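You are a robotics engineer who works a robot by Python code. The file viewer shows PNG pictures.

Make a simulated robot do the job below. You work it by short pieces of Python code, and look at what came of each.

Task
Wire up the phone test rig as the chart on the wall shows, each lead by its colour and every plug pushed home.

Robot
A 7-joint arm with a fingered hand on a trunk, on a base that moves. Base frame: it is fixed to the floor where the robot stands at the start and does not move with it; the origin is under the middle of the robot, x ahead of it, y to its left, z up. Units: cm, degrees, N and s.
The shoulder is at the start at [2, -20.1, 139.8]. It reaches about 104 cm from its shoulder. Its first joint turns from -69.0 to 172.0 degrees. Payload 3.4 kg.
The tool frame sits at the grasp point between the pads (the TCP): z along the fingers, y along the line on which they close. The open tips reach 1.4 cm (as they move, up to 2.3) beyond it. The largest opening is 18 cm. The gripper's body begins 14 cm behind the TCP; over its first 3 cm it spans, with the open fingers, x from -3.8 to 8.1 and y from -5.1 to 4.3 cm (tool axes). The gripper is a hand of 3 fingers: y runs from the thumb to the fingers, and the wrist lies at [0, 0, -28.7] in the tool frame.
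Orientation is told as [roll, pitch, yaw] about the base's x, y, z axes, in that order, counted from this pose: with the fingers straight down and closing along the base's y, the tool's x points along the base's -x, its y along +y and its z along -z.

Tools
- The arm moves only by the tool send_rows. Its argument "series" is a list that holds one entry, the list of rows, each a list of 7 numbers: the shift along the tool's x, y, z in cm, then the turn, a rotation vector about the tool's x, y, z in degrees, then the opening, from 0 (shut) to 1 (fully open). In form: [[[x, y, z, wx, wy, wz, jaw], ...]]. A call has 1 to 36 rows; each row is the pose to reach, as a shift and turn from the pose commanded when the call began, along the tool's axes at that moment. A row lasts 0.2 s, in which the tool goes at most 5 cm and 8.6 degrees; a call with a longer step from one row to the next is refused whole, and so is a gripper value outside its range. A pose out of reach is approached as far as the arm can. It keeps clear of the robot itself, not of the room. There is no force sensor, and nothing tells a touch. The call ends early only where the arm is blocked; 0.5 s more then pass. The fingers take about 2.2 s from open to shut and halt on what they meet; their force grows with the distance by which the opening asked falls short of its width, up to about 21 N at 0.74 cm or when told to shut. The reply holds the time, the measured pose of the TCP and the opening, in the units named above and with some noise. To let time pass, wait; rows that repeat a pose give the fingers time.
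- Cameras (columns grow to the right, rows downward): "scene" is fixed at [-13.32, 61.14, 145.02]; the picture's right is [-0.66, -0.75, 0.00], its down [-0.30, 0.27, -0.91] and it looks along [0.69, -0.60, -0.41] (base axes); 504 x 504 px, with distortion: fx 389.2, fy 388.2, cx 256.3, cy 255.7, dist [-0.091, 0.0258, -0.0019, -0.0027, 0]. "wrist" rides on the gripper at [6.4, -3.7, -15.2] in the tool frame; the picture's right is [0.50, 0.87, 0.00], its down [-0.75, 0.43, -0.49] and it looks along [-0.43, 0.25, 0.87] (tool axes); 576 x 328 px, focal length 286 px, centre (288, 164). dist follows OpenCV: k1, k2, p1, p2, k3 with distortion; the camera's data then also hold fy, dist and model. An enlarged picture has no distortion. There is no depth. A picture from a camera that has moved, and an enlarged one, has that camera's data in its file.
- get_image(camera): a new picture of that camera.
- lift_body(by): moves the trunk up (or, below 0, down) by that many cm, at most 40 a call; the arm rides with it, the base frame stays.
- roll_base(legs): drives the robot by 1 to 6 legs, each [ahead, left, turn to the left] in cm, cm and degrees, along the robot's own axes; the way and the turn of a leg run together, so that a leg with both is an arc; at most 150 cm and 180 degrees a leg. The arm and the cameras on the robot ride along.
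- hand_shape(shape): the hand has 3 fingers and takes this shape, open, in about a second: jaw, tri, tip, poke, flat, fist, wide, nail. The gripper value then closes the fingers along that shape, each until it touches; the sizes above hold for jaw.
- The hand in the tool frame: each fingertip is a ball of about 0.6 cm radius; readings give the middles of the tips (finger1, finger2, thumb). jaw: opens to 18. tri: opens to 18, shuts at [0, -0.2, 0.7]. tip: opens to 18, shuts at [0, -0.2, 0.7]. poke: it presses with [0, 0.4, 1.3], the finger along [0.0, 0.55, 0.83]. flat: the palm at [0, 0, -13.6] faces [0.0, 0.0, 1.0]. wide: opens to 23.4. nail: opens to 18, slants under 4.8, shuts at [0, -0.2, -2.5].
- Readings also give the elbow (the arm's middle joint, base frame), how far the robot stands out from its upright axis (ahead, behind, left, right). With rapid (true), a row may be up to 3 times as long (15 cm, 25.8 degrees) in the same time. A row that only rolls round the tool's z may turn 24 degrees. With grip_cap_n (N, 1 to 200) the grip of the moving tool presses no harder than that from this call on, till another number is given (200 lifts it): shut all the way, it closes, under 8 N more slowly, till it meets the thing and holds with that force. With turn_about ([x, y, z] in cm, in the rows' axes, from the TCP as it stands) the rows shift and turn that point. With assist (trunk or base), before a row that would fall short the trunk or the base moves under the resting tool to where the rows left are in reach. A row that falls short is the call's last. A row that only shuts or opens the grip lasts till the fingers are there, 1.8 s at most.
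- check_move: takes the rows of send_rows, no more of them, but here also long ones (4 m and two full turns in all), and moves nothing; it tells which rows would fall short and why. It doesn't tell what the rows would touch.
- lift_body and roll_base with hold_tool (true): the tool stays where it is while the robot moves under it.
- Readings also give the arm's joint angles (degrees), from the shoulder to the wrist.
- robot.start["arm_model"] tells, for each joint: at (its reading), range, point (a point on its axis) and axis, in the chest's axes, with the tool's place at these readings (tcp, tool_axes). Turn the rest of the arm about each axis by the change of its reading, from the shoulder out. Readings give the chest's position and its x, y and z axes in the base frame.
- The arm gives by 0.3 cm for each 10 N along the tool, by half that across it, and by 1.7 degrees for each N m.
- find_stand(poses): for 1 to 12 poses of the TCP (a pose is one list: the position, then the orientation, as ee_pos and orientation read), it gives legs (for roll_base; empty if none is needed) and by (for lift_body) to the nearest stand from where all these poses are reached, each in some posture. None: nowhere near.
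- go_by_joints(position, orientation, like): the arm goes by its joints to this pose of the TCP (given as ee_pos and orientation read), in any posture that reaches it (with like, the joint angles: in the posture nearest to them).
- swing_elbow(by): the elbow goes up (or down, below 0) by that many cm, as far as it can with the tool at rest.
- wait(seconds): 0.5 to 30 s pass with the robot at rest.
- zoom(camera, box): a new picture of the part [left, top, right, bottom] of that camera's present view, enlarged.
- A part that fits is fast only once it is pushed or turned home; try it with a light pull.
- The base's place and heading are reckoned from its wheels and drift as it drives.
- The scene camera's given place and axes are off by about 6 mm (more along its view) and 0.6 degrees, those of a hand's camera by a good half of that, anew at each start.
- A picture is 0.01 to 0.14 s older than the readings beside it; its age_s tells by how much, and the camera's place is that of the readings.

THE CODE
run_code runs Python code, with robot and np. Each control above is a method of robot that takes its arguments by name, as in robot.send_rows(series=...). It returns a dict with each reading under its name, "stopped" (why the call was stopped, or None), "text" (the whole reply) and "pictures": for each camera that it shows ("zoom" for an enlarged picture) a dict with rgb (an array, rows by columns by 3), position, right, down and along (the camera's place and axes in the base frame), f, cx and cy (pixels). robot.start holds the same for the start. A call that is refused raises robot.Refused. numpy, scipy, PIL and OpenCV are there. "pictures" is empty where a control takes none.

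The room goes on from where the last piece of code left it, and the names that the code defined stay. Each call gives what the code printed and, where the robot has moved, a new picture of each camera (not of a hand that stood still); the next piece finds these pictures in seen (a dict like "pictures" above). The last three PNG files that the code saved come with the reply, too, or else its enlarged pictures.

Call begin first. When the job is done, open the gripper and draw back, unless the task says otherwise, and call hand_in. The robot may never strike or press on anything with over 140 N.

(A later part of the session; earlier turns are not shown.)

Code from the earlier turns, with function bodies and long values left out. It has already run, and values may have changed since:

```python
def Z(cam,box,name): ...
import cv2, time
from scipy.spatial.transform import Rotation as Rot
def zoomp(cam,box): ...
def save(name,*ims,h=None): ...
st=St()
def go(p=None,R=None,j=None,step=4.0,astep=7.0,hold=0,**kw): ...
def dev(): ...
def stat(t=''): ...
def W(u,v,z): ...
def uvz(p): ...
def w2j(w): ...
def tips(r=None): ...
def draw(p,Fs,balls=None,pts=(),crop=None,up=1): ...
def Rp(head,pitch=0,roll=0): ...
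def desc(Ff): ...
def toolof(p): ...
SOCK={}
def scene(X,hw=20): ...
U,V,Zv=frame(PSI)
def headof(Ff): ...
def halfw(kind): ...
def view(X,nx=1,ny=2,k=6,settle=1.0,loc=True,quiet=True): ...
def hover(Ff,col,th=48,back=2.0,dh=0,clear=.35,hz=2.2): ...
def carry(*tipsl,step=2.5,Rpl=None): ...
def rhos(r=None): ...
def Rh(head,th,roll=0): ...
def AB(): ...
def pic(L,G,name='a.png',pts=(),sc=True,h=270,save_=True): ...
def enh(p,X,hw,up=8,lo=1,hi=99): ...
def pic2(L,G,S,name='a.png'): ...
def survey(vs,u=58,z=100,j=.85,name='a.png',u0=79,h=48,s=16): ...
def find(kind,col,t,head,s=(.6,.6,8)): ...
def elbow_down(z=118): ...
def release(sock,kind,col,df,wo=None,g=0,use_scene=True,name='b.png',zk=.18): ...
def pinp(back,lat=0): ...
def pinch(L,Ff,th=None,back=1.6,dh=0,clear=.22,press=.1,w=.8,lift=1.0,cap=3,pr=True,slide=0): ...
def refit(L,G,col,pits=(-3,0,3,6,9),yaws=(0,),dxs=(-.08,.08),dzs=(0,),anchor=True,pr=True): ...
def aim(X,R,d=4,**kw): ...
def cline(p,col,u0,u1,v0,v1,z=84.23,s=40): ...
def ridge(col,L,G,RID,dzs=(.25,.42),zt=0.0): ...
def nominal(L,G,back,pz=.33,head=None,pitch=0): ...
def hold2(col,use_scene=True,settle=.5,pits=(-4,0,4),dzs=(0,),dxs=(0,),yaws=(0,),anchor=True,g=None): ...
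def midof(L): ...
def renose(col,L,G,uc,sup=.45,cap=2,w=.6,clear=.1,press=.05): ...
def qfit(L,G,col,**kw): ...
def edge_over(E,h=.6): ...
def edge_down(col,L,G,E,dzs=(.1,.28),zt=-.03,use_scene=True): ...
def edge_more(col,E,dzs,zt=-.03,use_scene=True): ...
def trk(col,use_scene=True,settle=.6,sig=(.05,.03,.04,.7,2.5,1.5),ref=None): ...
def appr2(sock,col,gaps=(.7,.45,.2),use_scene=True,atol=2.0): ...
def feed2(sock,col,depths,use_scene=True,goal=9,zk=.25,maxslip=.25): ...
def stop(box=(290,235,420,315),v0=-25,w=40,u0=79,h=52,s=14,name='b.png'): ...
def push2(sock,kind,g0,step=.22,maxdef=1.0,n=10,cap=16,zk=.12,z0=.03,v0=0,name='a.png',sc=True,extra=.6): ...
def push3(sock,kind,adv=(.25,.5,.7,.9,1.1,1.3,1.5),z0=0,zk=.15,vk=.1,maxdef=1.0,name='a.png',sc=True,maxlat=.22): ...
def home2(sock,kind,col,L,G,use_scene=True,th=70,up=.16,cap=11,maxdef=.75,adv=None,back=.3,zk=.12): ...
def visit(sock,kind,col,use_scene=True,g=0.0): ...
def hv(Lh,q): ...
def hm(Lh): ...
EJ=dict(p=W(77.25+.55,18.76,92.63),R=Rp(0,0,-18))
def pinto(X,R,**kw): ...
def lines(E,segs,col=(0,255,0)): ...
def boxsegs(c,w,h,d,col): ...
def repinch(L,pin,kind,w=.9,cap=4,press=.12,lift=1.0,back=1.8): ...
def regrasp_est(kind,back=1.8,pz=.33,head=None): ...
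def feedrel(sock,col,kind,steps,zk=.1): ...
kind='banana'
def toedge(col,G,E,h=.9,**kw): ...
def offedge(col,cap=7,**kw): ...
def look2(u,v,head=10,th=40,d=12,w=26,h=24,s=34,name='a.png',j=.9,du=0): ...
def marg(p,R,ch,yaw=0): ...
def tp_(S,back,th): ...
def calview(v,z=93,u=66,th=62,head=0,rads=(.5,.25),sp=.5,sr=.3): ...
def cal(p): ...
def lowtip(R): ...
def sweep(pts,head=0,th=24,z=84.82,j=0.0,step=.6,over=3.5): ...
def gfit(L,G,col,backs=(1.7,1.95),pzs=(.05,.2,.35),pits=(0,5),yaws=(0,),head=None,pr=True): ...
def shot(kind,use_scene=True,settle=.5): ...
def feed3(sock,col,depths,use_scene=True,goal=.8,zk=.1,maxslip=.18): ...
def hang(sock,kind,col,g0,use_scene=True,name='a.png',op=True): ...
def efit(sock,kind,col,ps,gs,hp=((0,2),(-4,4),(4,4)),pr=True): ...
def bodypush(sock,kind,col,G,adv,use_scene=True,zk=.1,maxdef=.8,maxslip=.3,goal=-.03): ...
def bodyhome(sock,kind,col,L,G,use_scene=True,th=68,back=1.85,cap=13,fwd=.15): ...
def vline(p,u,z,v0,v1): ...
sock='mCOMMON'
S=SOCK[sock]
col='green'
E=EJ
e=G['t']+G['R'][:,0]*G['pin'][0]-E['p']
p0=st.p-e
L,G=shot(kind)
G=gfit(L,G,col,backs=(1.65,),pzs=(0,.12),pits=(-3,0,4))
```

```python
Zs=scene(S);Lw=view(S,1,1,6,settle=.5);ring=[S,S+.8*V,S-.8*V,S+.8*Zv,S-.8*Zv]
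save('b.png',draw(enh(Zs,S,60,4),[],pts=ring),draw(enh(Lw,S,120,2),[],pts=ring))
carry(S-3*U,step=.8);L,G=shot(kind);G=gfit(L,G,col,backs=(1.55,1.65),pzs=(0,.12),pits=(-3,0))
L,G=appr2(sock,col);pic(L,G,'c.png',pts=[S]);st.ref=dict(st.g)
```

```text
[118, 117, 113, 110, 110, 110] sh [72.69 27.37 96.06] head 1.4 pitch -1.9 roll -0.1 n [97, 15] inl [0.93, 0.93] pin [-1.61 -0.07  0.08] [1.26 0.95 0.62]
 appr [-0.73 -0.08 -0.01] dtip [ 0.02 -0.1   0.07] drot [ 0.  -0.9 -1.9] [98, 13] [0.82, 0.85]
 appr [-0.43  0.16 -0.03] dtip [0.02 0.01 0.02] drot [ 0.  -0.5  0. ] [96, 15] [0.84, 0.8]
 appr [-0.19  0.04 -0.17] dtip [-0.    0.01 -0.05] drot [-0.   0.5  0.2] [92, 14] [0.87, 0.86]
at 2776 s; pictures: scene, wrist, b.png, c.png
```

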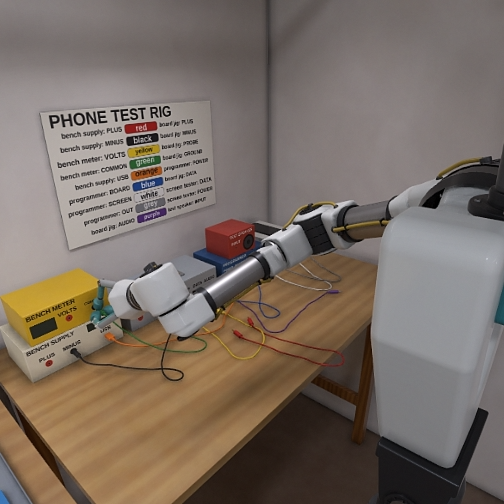

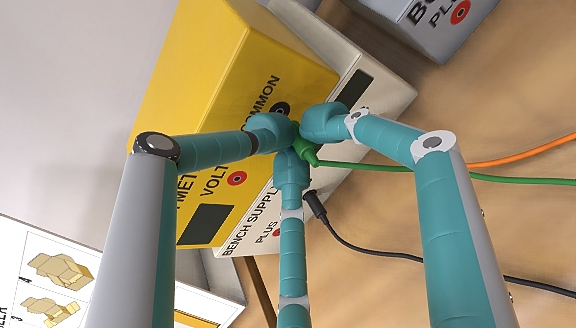

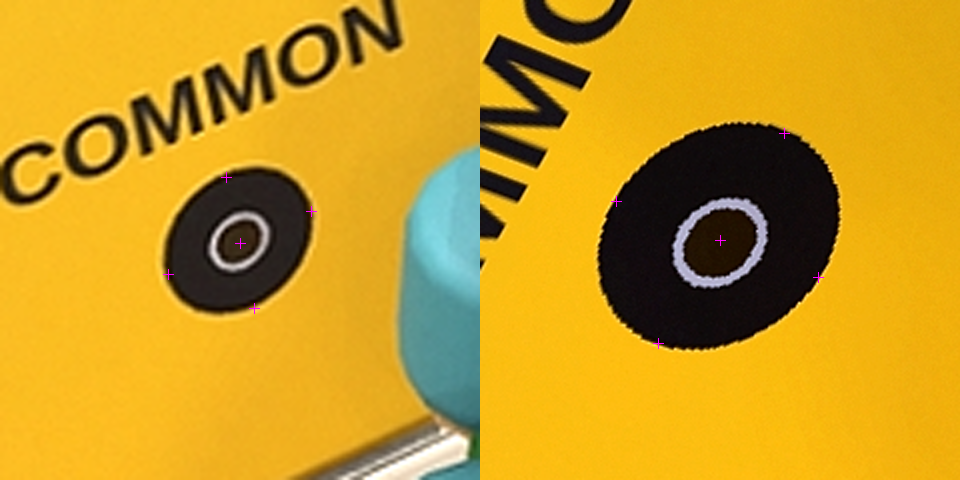

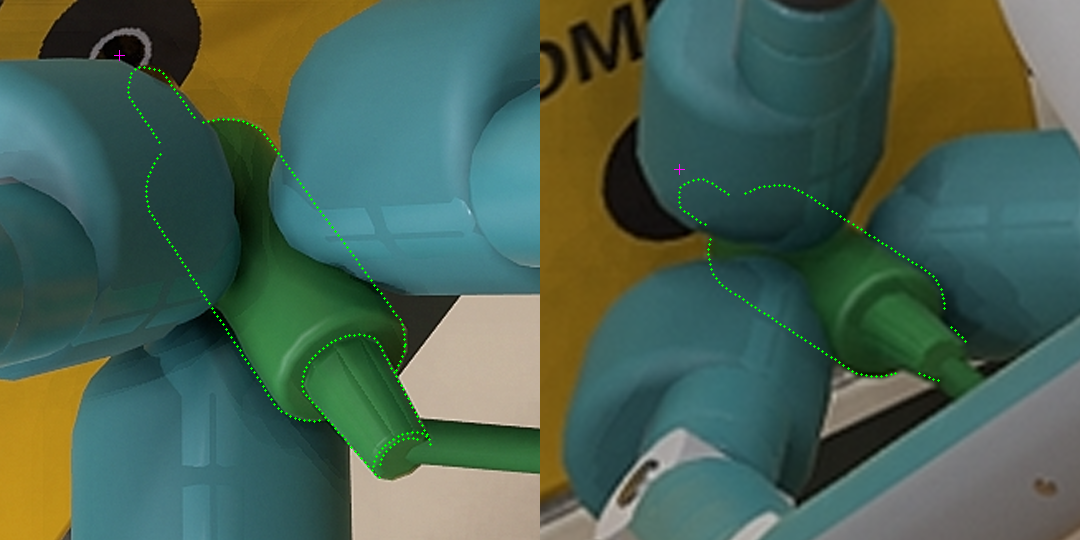

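```python
def tipmean(sock,col,n=3,use_scene=True,**kw):
    S=SOCK[sock];T=[];kind=st.g['kind']
    for k in range(n):
        L,G=shot(kind,use_scene);b=-G['R'][:,0]@(toolof(L)[0]+toolof(L)[1]@np.array(st.r['fingertips'])[AB()].mean(0)-G['t'])
        G=refit(L,G,col,pits=(-1.5,0,1.5),yaws=(-1.5,0,1.5),dxs=(0,),dzs=(0,),pr=False);T.append(uvz(G['tip']-S));print('  ',T[-1],desc(G).split(' sd')[0][24:])
    m=np.median(T,0);st.off=S+W(*m)-st.p;return L,G,m
L,G,m=tipmean(sock,col);go(S-.2*U-st.off,step=.2,hold=1);L,G,m=tipmean(sock,col,2);pic(L,G,'c.png',pts=[S])
Lz=view(S,1,1,6,settle=0);save('b.png',draw(enh(Lz,S-.3*U,90,3),G,pts=[S]),enh(Lz,S-.3*U,90,3)['rgb'])
```

```text
pin [-1.68 -0.01  0.12]
   [-0.18  0.03 -0.22] ead -0.4 pitch -0.9 roll -0.2 n [101, 14] inl [0.82, 1.0]
pin [-1.68 -0.01  0.12]
   [-0.18  0.04 -0.2 ] ead -0.3 pitch -0.7 roll -0.2 n [97, 14] inl [0.89, 0.93]
pin [-1.67 -0.01  0.11]
   [-0.19  0.02 -0.2 ] ead -0.5 pitch -0.7 roll -0.2 n [102, 14] inl [0.88, 0.93]
pin [-1.59 -0.07  0.14]
   [-0.19  0.06 -0.01] ead 1.0 pitch -0.2 roll -0.2 n [95, 16] inl [0.92, 0.75]
pin [-1.64 -0.03  0.13]
   [-0.16  0.06  0.08] ead -0.1 pitch -0.4 roll -0.2 n [92, 16] inl [0.89, 0.88]
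at 2780 s; pictures: scene, wrist, c.png, b.png
```

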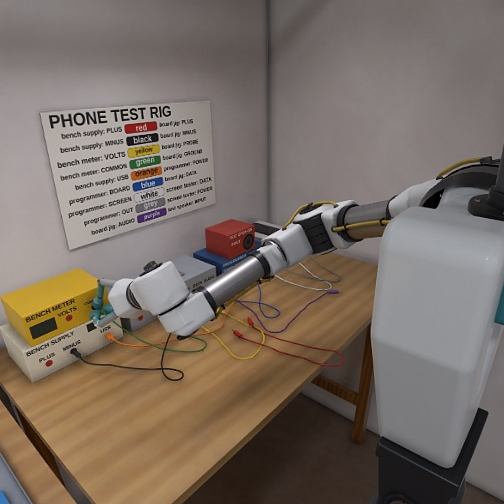

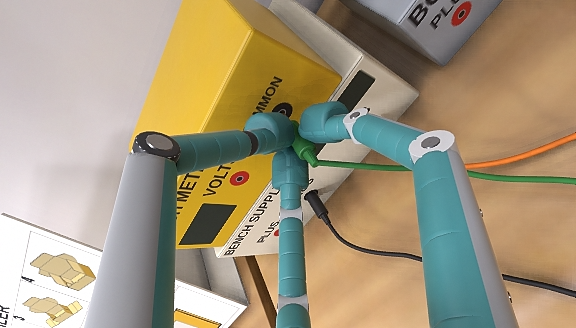

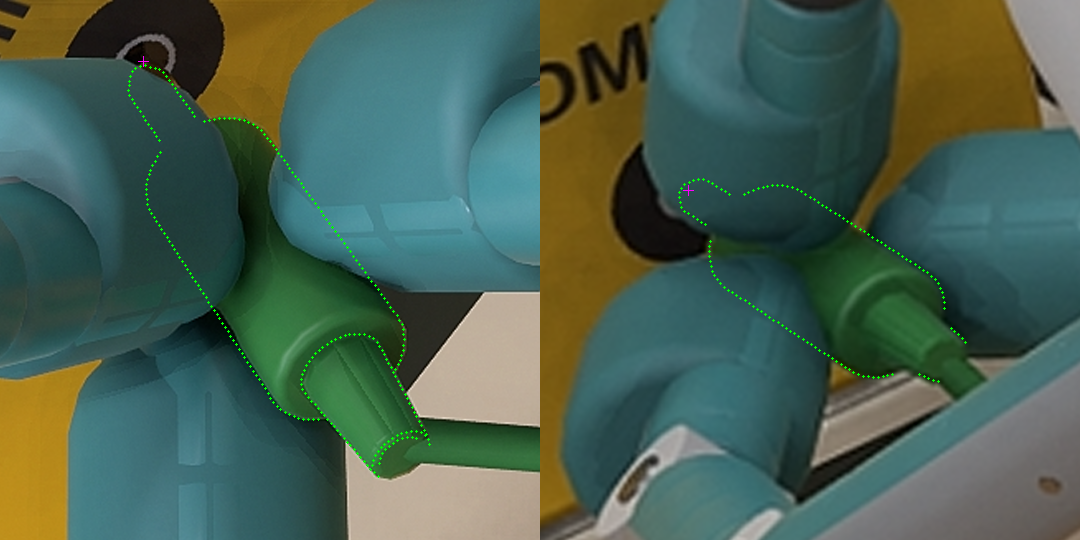

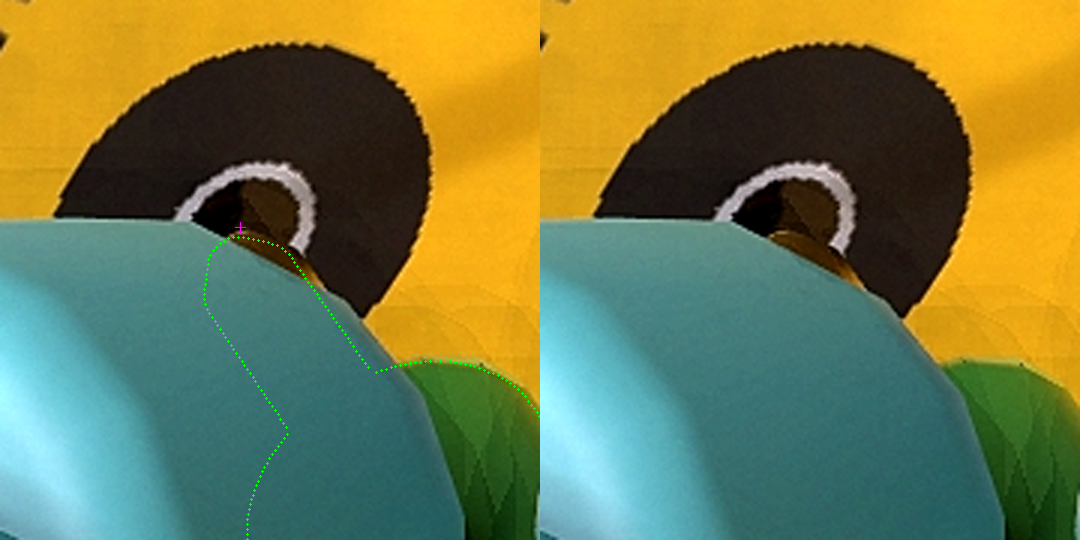

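```python
st.off=st.off-.02*V-.02*Zv;st.ref=dict(st.g)
L,G,give=feed3(sock,col,[.15,.4,.62,.85],goal=.72)
```

```text
pin [-1.59 -0.03  0.04]
 feed 0.15 hand [ 0.2  -0.01  0.09] tip [ 0.14 -0.06  0.21] give 0.00 ead -0.4 pitch 1.2 roll -0.2 n [92, 13] inl [0.86, 1.0] [1.25 0.99 0.67]
pin [-1.58 -0.    0.1 ]
 feed 0.4 hand [ 0.42 -0.02  0.07] tip [ 0.35 -0.    0.12] give 0.00 ead 0.9 pitch 0.4 roll -0.2 n [85, 12] inl [0.88, 1.0] [1.15 1.03 0.67]
pin [-1.52  0.03  0.12]
 feed 0.62 hand [0.58 0.   0.02] tip [ 0.44 -0.02  0.17] give 0.04 ead 0.4 pitch 2.3 roll -0.2 n [92, 13] inl [0.89, 1.0] [1.19 0.95 0.67]
pin [-1.55  0.04  0.02]
 feed 0.85 hand [ 0.82 -0.01  0.05] tip [ 0.68 -0.    0.18] give 0.03 ead 1.7 pitch 2.4 roll -0.2 n [88, 12] inl [0.93, 1.0] [1.19 0.99 0.67]
at 2787 s; pictures: scene, wrist, a.png
```

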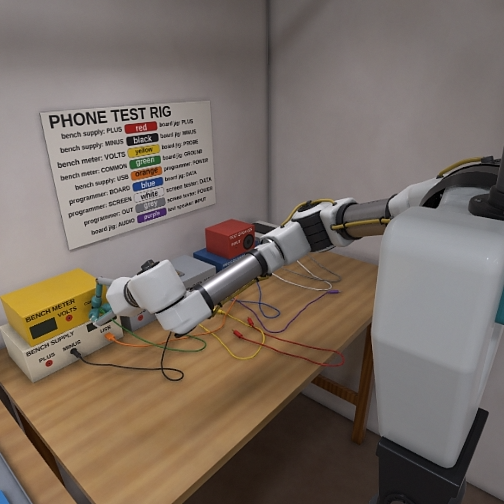

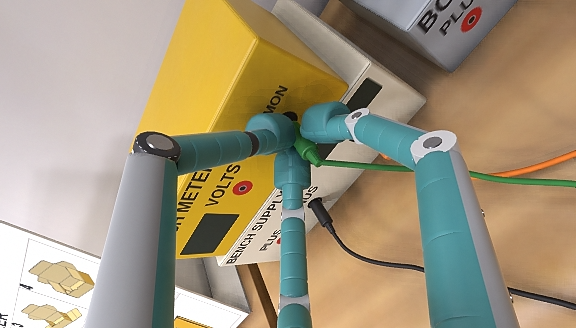

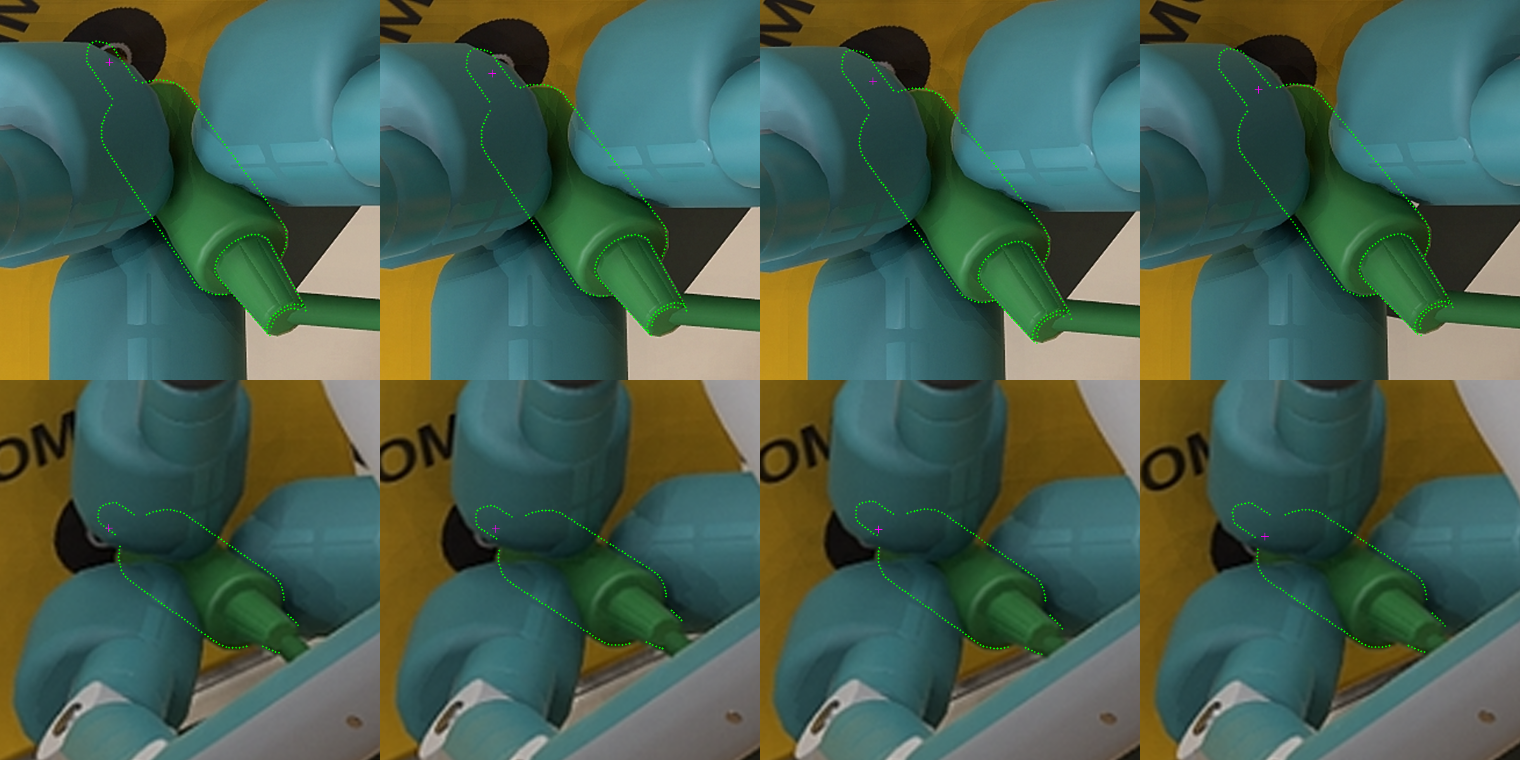

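```python
L,G,give=feed3(sock,col,[1.05],goal=.9,maxslip=.3)
def hang(sock,kind,col,gs,use_scene=True,name='b.png',op=True):
    S=SOCK[sock]
    if op: go(j=w2j(2*halfw(kind)+1.25),hold=1);go(st.p+W(-.6,0,.2),step=.3)
    L=view(S-2.5*U,1,1,4.2,settle=.6);ps=[L]
    if use_scene: Zs=scene(S-2*U);Zs['inner']=False;ps.append(Zs)
    G=efit(sock,kind,col,ps,gs);pic2(L,G,S,name);return L,G
L,G=hang(sock,kind,col,(.5,.65,.8))
```

```text
pin [-1.54  0.02  0.03]
 feed 1.05 hand [ 0.96  0.   -0.01] tip [0.81 0.01 0.13] give 0.09 ead 1.0 pitch 2.8 roll -0.2 n [92, 12] inl [0.9, 0.92] [1.19 0.99 0.67]
gap 0.627 sh [76.63 27.41 96.16] head 0.7 pitch 2.2 roll -0.0 n [147, 69] inl [0.81, 0.86] [178, 177, 177, 117, 111]
at 2791 s; pictures: scene, wrist, a.png, b.png
```

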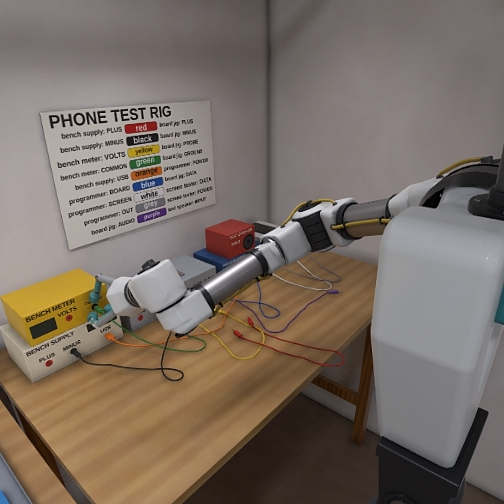

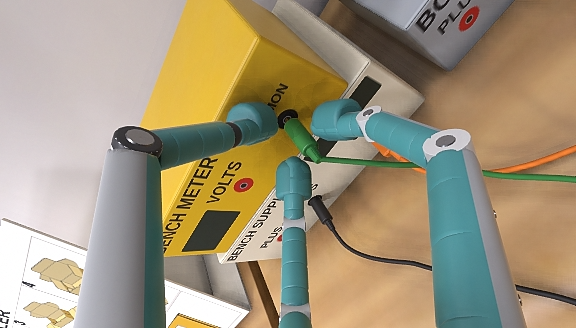

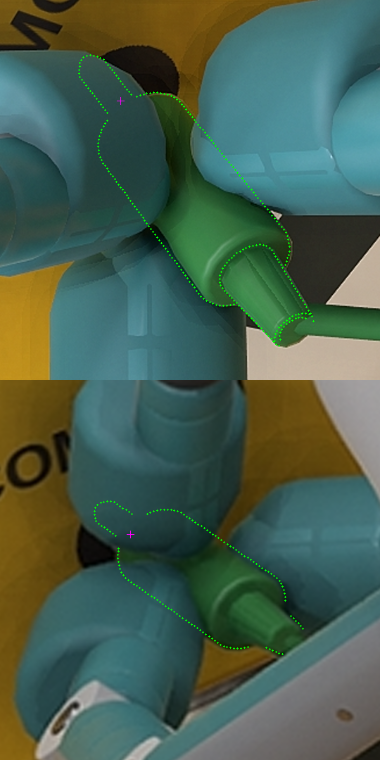

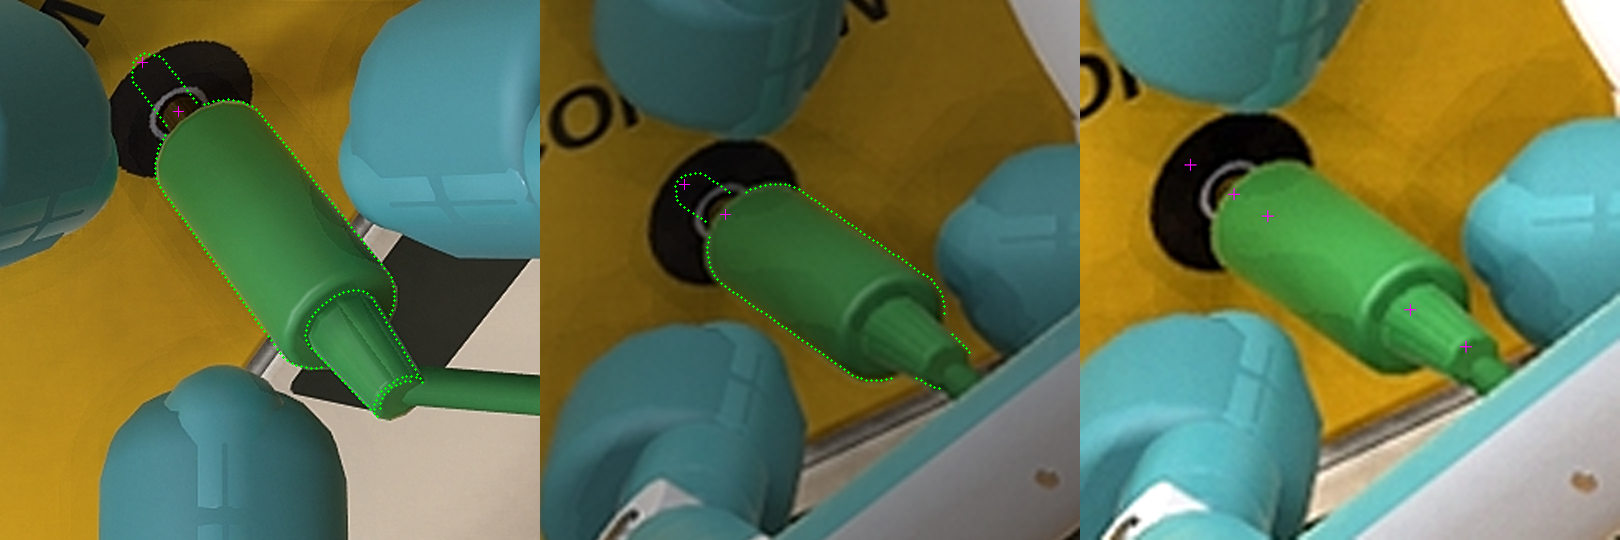

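```python
M0=zoomp('scene',[0,255,84,339])
L,G,give=bodyhome(sock,kind,col,L,G,back=1.95)
```

```text
cage [1.03 1.15 1.21] 1.13 [[74.58, 26.55, 95.59], [74.47, 28.42, 95.59], [75.11, 27.43, 97.27]] [74.68 27.38 96.09]
[0.82 1.05 0.94]
 push 0.15 give [ 0.17 -0.02 -0.  ] centre [-2.45  0.02  0.05] gap 0.22 back 2.23 ead -0.8 pitch 2.3 roll 0.0 n [55, 24] inl [0.82, 0.88] [0.82 1.05 0.94]
 push 0.4 give [ 0.31 -0.05 -0.02] centre [-2.34  0.05  0.08] gap 0.19 back 2.15 ead -0.6 pitch 1.9 roll 0.0 n [51, 22] inl [0.73, 0.86] [0.9  1.05 0.85]
 push 0.65 give [ 0.43 -0.03  0.01] centre [-2.21  0.03  0.07] gap 0.11 back 2.10 ead -0.5 pitch 2.3 roll 0.0 n [53, 20] inl [0.64, 1.0] [0.91 1.05 0.85]
 push 0.9 give [ 0.52 -0.02  0.01] centre [-2.05  0.02  0.08] gap 0.21 back 1.83 ead 0.4 pitch 2.8 roll -0.0 n [58, 21] inl [0.78, 0.9] [1.01 1.05 0.85]
at 2804 s; pictures: scene, wrist, a.png
```

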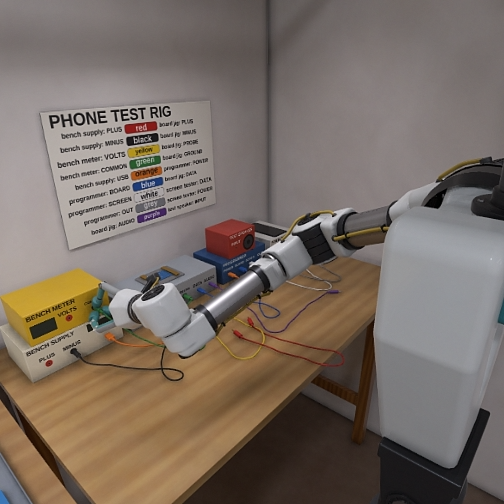

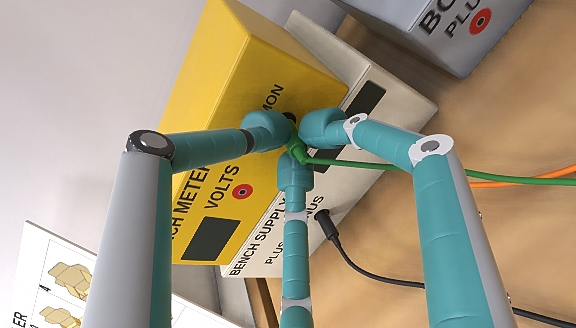

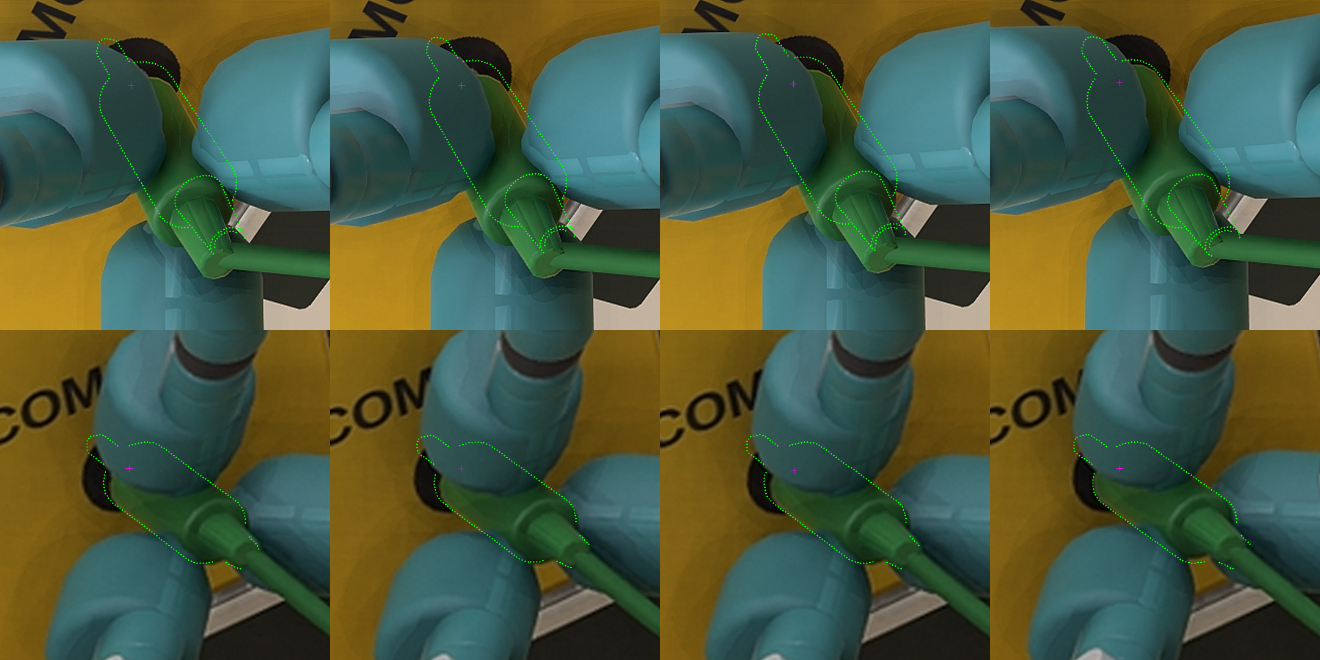

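```python
def bodypush(sock,kind,col,G,adv,use_scene=True,zk=.1,maxdef=.8,maxslip=.45,goal=-.03):
    S=SOCK[sock];p0=st.p.copy();give=0;ims=[];g=G['gap'];b0=None
    for d in adv:
        go(p0+d*U+Zv*zk*give,step=.12,hold=1,tol=1.5);L=view(S-2.2*U,1,1,4.4,settle=.5);tp,tR=toolof(L)
        gv=uvz(st.p+st.coff-tp);give=max(0,gv[0]);cen=uvz(tp+tR@[0,0,.71]-S)
        ps=[L]+([scene(S-2*U)] if use_scene else [])
        if use_scene: ps[1]['inner']=False
        gs=sorted(set(np.round(np.clip([g+.15,g,g-.15,g-.3,g-.45],-.08,2),2)))
        H=efit(sock,kind,col,ps,gs,hp=((0,0),(-3,0),(3,1)),pr=False);g=H['gap'];back=-cen[0]-g;b0=back if b0 is None else b0
        print(f" push {d} give {gv} centre {cen} gap {g:.2f} back {back:.2f}",desc(H).split(' sd')[0][24:],rhos())
        ims.append(np.vstack([cv2.resize(i,(330,330)) for i in pic(L,H,save_=False,sc=use_scene,pts=[S])]))
        if give>maxdef or b0-back>maxslip or (g<goal and give>.55) or abs(cen[1])>.25 or cen[0]>-1.3: break
    save('a.png',*ims[-5:]);return L,H,give
G['gap']=.3;L,G,give=bodypush(sock,kind,col,G,[.25,.5,.7,.9])
```

```text
push 0.25 give [ 0.43 -0.02  0.01] centre [-1.71  0.02  0.08] gap -0.10 back 1.81 ead -3.1 pitch -0.0 roll -0.0 n [97, 23] inl [0.91, 0.78] [0.91 1.05 0.91]
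 push 0.5 give [ 0.63 -0.02  0.03] centre [-1.65  0.02  0.1 ] gap -0.08 back 1.74 ead -2.8 pitch -0.4 roll -0.0 n [97, 22] inl [0.91, 0.77] [0.98 1.05 0.91]
at 2807 s; pictures: scene, wrist, a.png
```

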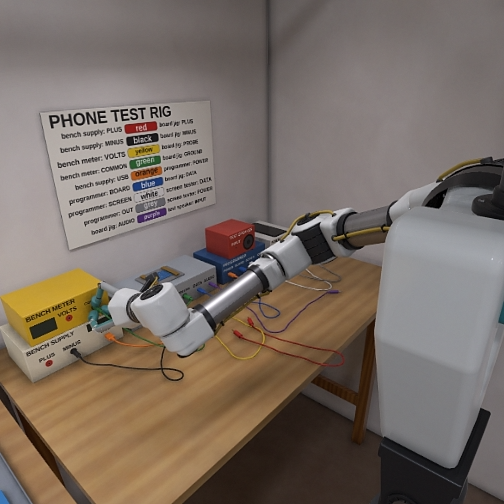

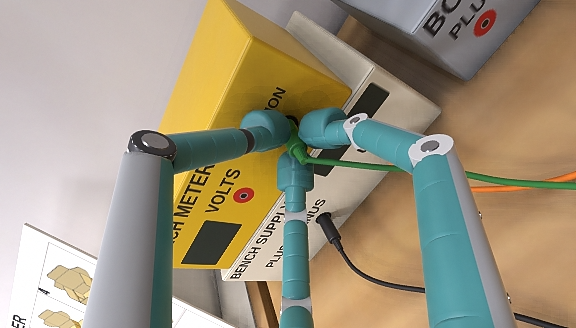

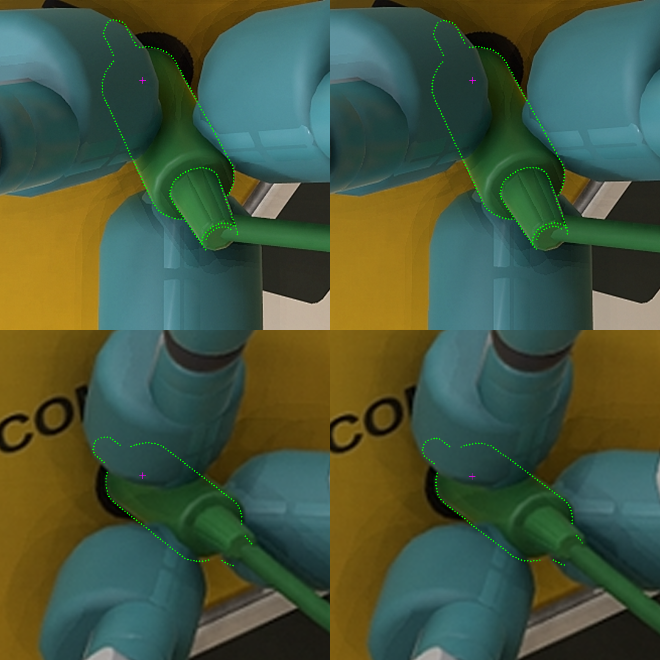

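```python
L,G=release(sock,kind,col,give,g=0);G=efit(sock,kind,col,G['ps'],(-.08,.05,.2),hp=((0,1),(-2,0)));pic2(L,G,S,'b.png')
M1=zoomp('scene',[0,255,84,339]);a=cv2.cvtColor(M0['rgb'],cv2.COLOR_RGB2GRAY).astype(np.float32)[100:,:330];b=cv2.cvtColor(M1['rgb'],cv2.COLOR_RGB2GRAY).astype(np.float32)[100:,:330];print(cv2.phaseCorrelate(a,b))
```

```text
seat gap -0.051 sh [77.3  27.44 96.21] head -1.3 pitch 0.6 roll 0.0 n [145, 69] inl [0.88, 0.9] sd [0.02 0.01 0.02 0.01 0.47 0.35]
gap -0.05 sh [77.3  27.44 96.21] head -1.3 pitch 0.5 roll 0.0 n [139, 68] inl [0.93, 0.87] [188, 187, 186, 186, 185]
((-0.008651543110346438, 0.5032815763481437), 0.9869926983240701)
at 2810 s; pictures: scene, wrist, b.png
```

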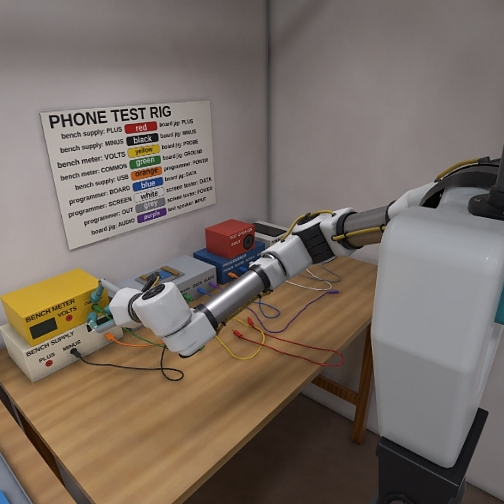

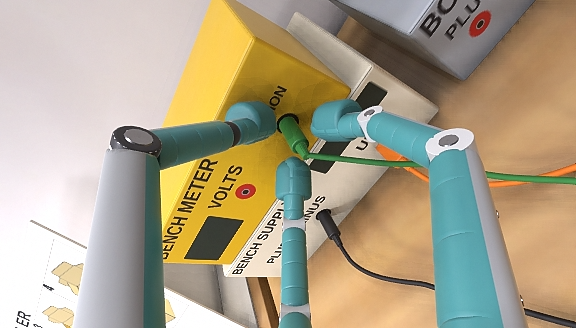

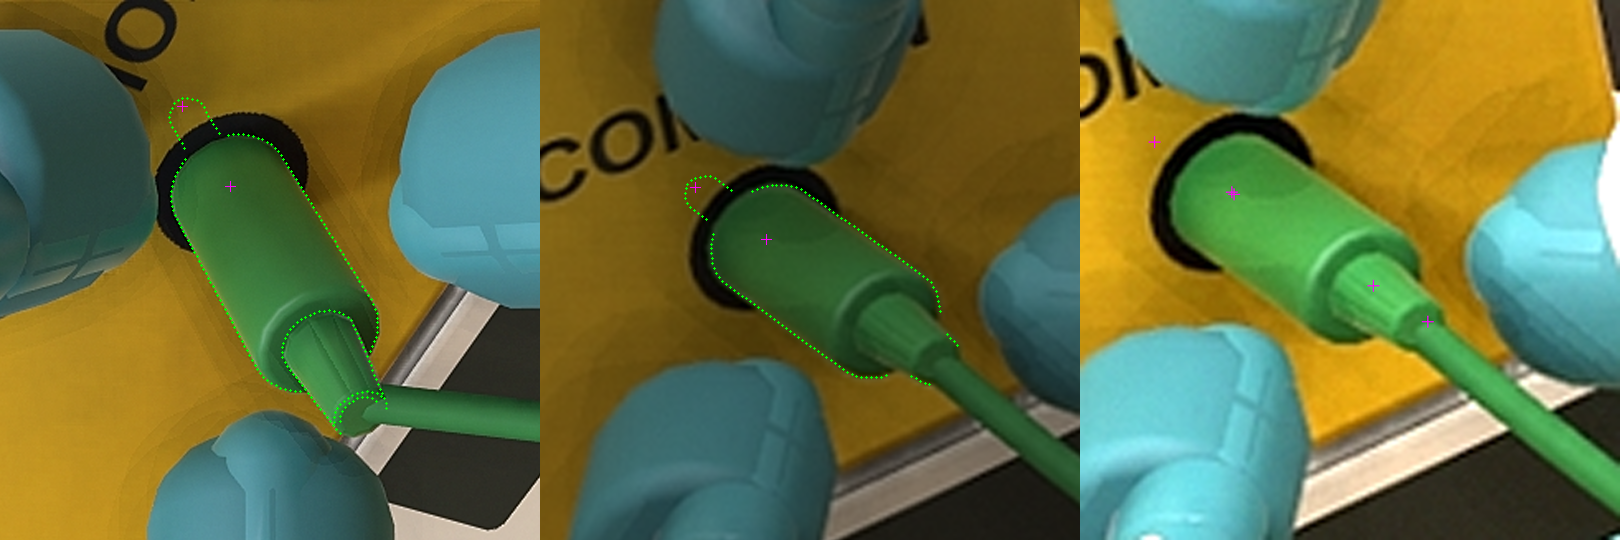

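```python
go(st.p+W(-2.5,0,3),step=1);go(W(60,24,106),Rh(0,45),j=.9,step=2.5)
P=survey([14,0],u=54,z=106,j=.9,s=20,h=54,name='a.png');stat();Z('scene',(60,260,360,410),'b.png')
```

```text
t 2819.0 pos [53.38, 7.78, 106.06] dev [-0.04 -0.11  0.06] [-0.11  0.08  0.2 ] w 16.4 elb [23.67, -26.39, 124.58] q [71.7, 66.5, -72.7, 139.5, 56.4, -86.1, -109.1]
at 2819 s; pictures: scene, wrist, a.png, b.png
```

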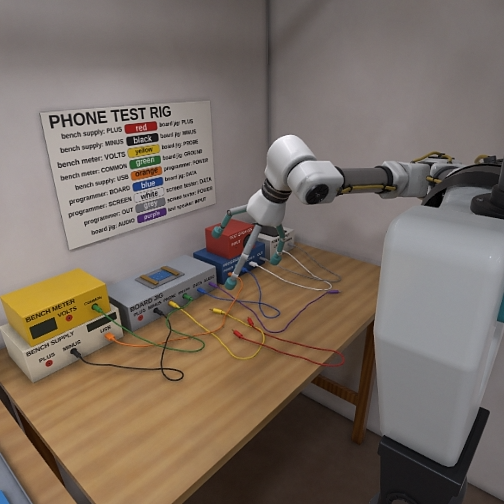

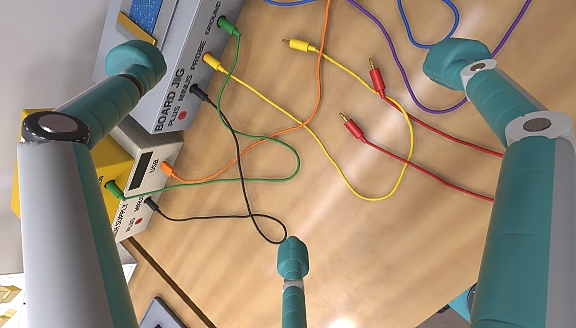

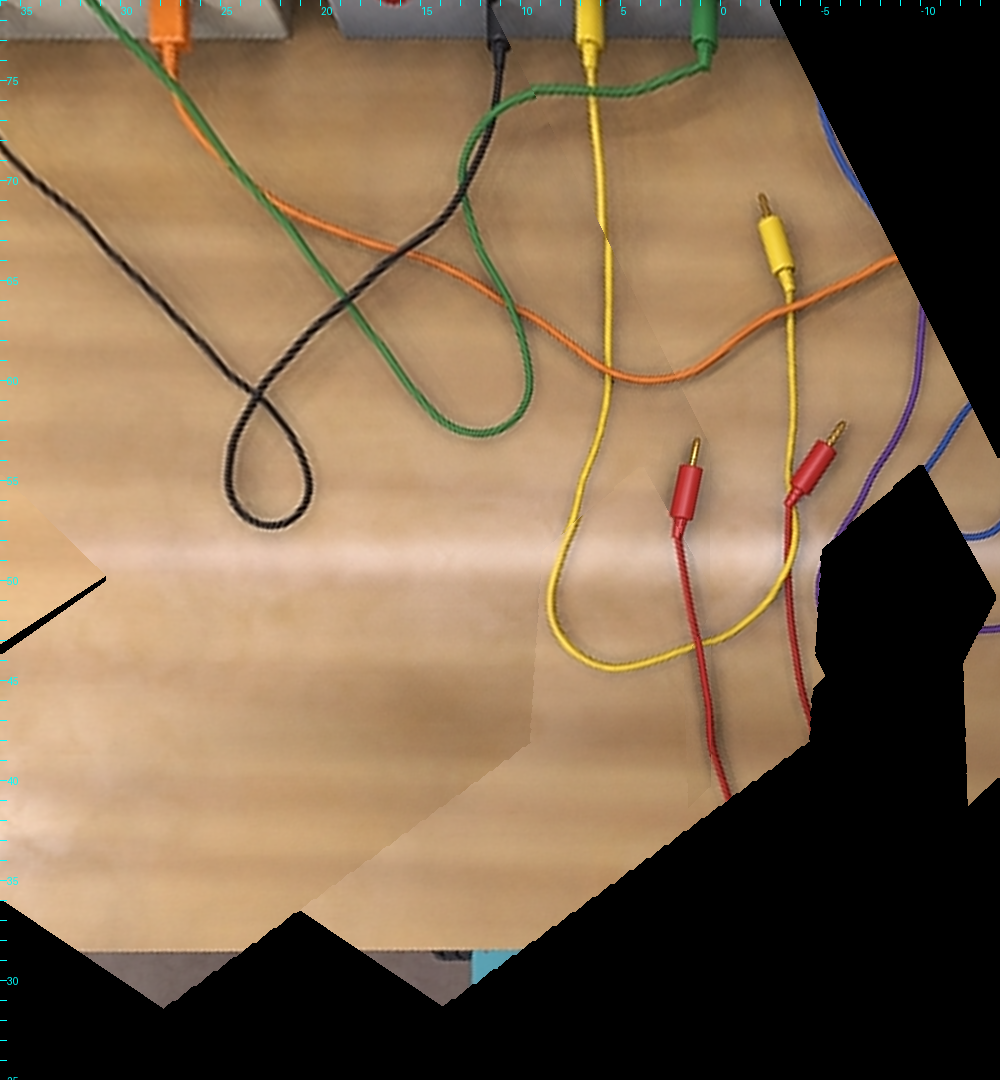

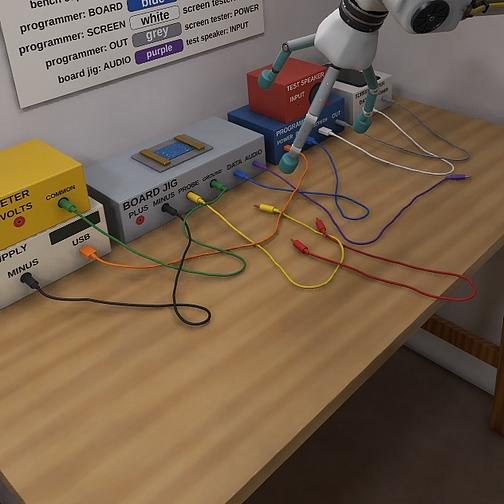

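```python
sock='jPLUS';S=SOCK[sock];col='red'
go(W(52,2,97),Rh(-5,48),j=.25,step=3,astep=5);elbow_down(112)
aim(W(54.2,1.8,84.6),Rh(-8,50),d=6,j=.25,step=2,astep=5);stat()
L,G=find(kind,col,W(55.6,1.5,84.6),-10,s=(.4,.3,6));pic(L,G,'b.png')
L,G=hover(G,col,th=52,back=1.75);pic(L,G,sc=False);stat()
```

```text
elbow t 2823.0 pos [51.07, 9.45, 96.99] dev [0. 0. 0.] [0. 0. 0.] w 4.5 elb [18.29, -25.32, 111.64] q [30.2, 60.4, -64.1, 142.4, 3.5, -84.0, -100.0]
 t 2824.6 pos [50.14, 7.62, 89.04] dev [ 0.06  0.21 -0.03] [-0.1 -0.1 -0.1] w 4.5 elb [14.77, -25.62, 109.61] q [20.7, 60.3, -68.0, 133.8, -12.0, -76.4, -92.0]
find sh [55.66  1.47 84.6 ] head -11.4 pitch -0.1 roll -0.0 n [176, 67] inl [0.95, 0.82]
hover sh [55.63  1.47 84.61] head -11.5 pitch -0.2 roll -0.0 n [214] inl [0.92] sd [0.01 0.01 0.02 0.01 0.28 0.14]
 t 2828.7 pos [53.06, 9.68, 88.07] dev [-0.03 -0.    0.01] [-0.41 -0.18 -0.08] w 2.21 elb [16.72, -22.16, 106.05] q [23.4, 52.2, -68.6, 127.1, -13.9, -79.9, -92.1]
at 2829 s; pictures: scene, wrist, b.png, a.png
```

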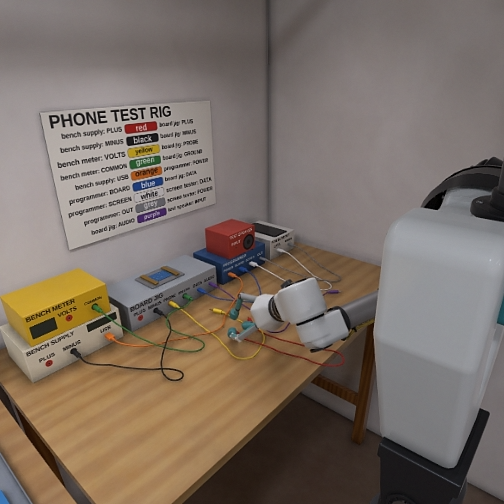

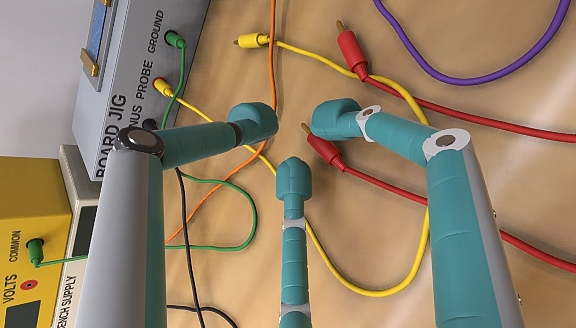

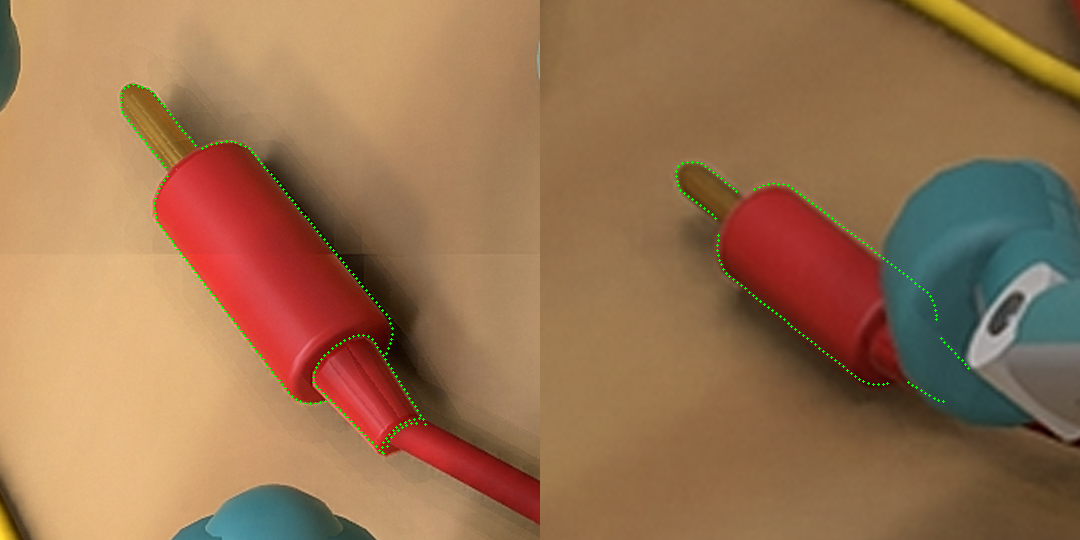

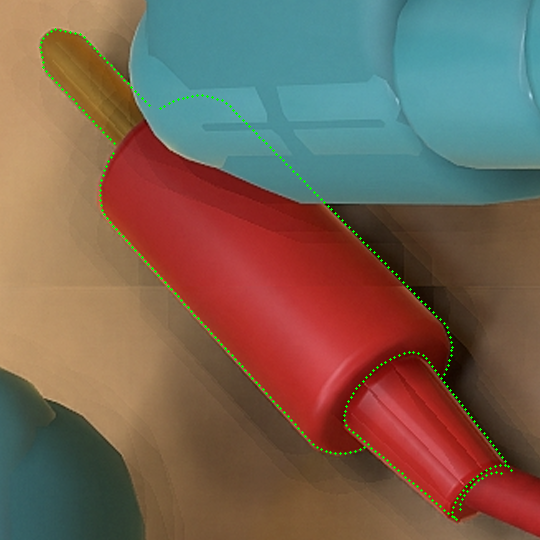

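```python
def pick2(kind,col,L,G,th=52,back=1.75,dh=0,use_scene=True,press=.26,cap=4,w=.8):
    pinch(L,G,th=th,back=back,dh=dh,press=press,w=w,cap=2.5,lift=0);go(grip_cap_n=cap,hold=2);print(tips()[:,2],rhos());go(st.p+[0,0,1.3],step=.4)
    hd=headof(G)+dh*.3;L,G=shot(kind,use_scene=use_scene);G=gfit(L,G,col,head=hd,backs=(back-.1,back+.1),pzs=(.1,.3),pits=(-3,2));pic(L,G);return L,G
L,G=pick2(kind,col,L,G)
```

```text
shut t 2837.3 z [84.7  84.84 86.  ] [1.17 1.   1.23] 1.6 dev [0.1  0.08 0.05]
[84.68 84.82 85.98] [1.17 1.   1.09]
[138, 138, 136, 131, 131, 126] sh [55.65  1.39 85.82] head -11.7 pitch -0.7 roll -0.1 n [99, 29] inl [0.91, 0.83] pin [-1.68 -0.02  0.22] [1.17 1.   0.87]
at 2844 s; pictures: scene, wrist, a.png
```

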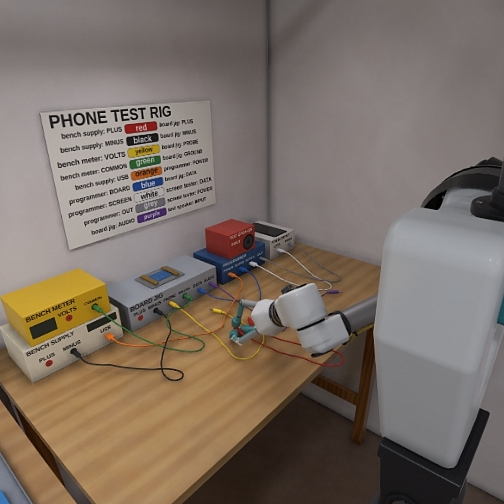

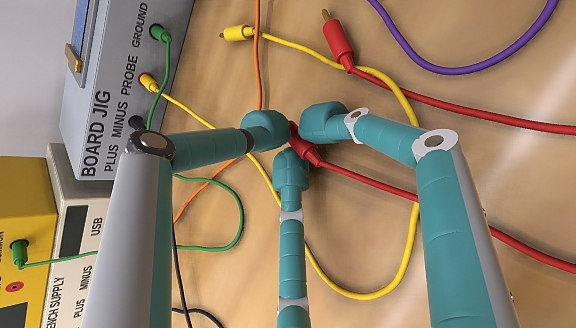

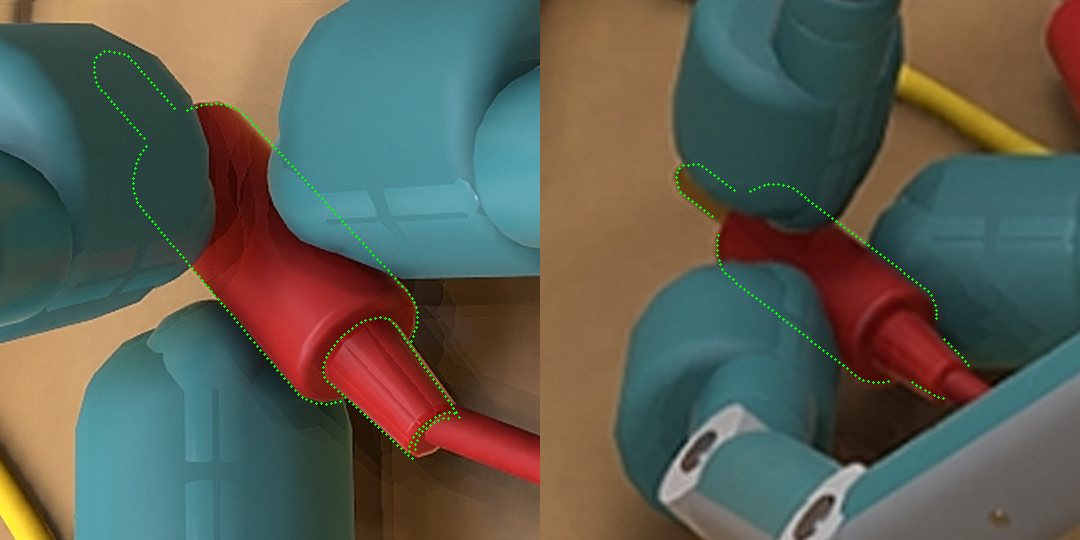

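```python
carry(W(61,5,88.5),step=1.0,Rpl=Rp(0));carry(W(69,12.5,91),W(75,16.5,91.5),step=1.0,Rpl=Rp(0))
L,G=hold2(col,pits=(-3,0,4),dzs=(0,.1));pic(L,G);Z('scene',(60,260,360,410),'b.png')
```

```text
pin [-1.68 -0.02  0.22]
   sh [73.58 16.42 91.57] head -0.2 pitch 2.2 roll -0.1 n [94, 20] inl [0.95, 0.85] tip [75.05 16.42 91.63] [1.17 1.   0.87]
at 2859 s; pictures: scene, wrist, a.png, b.png
```

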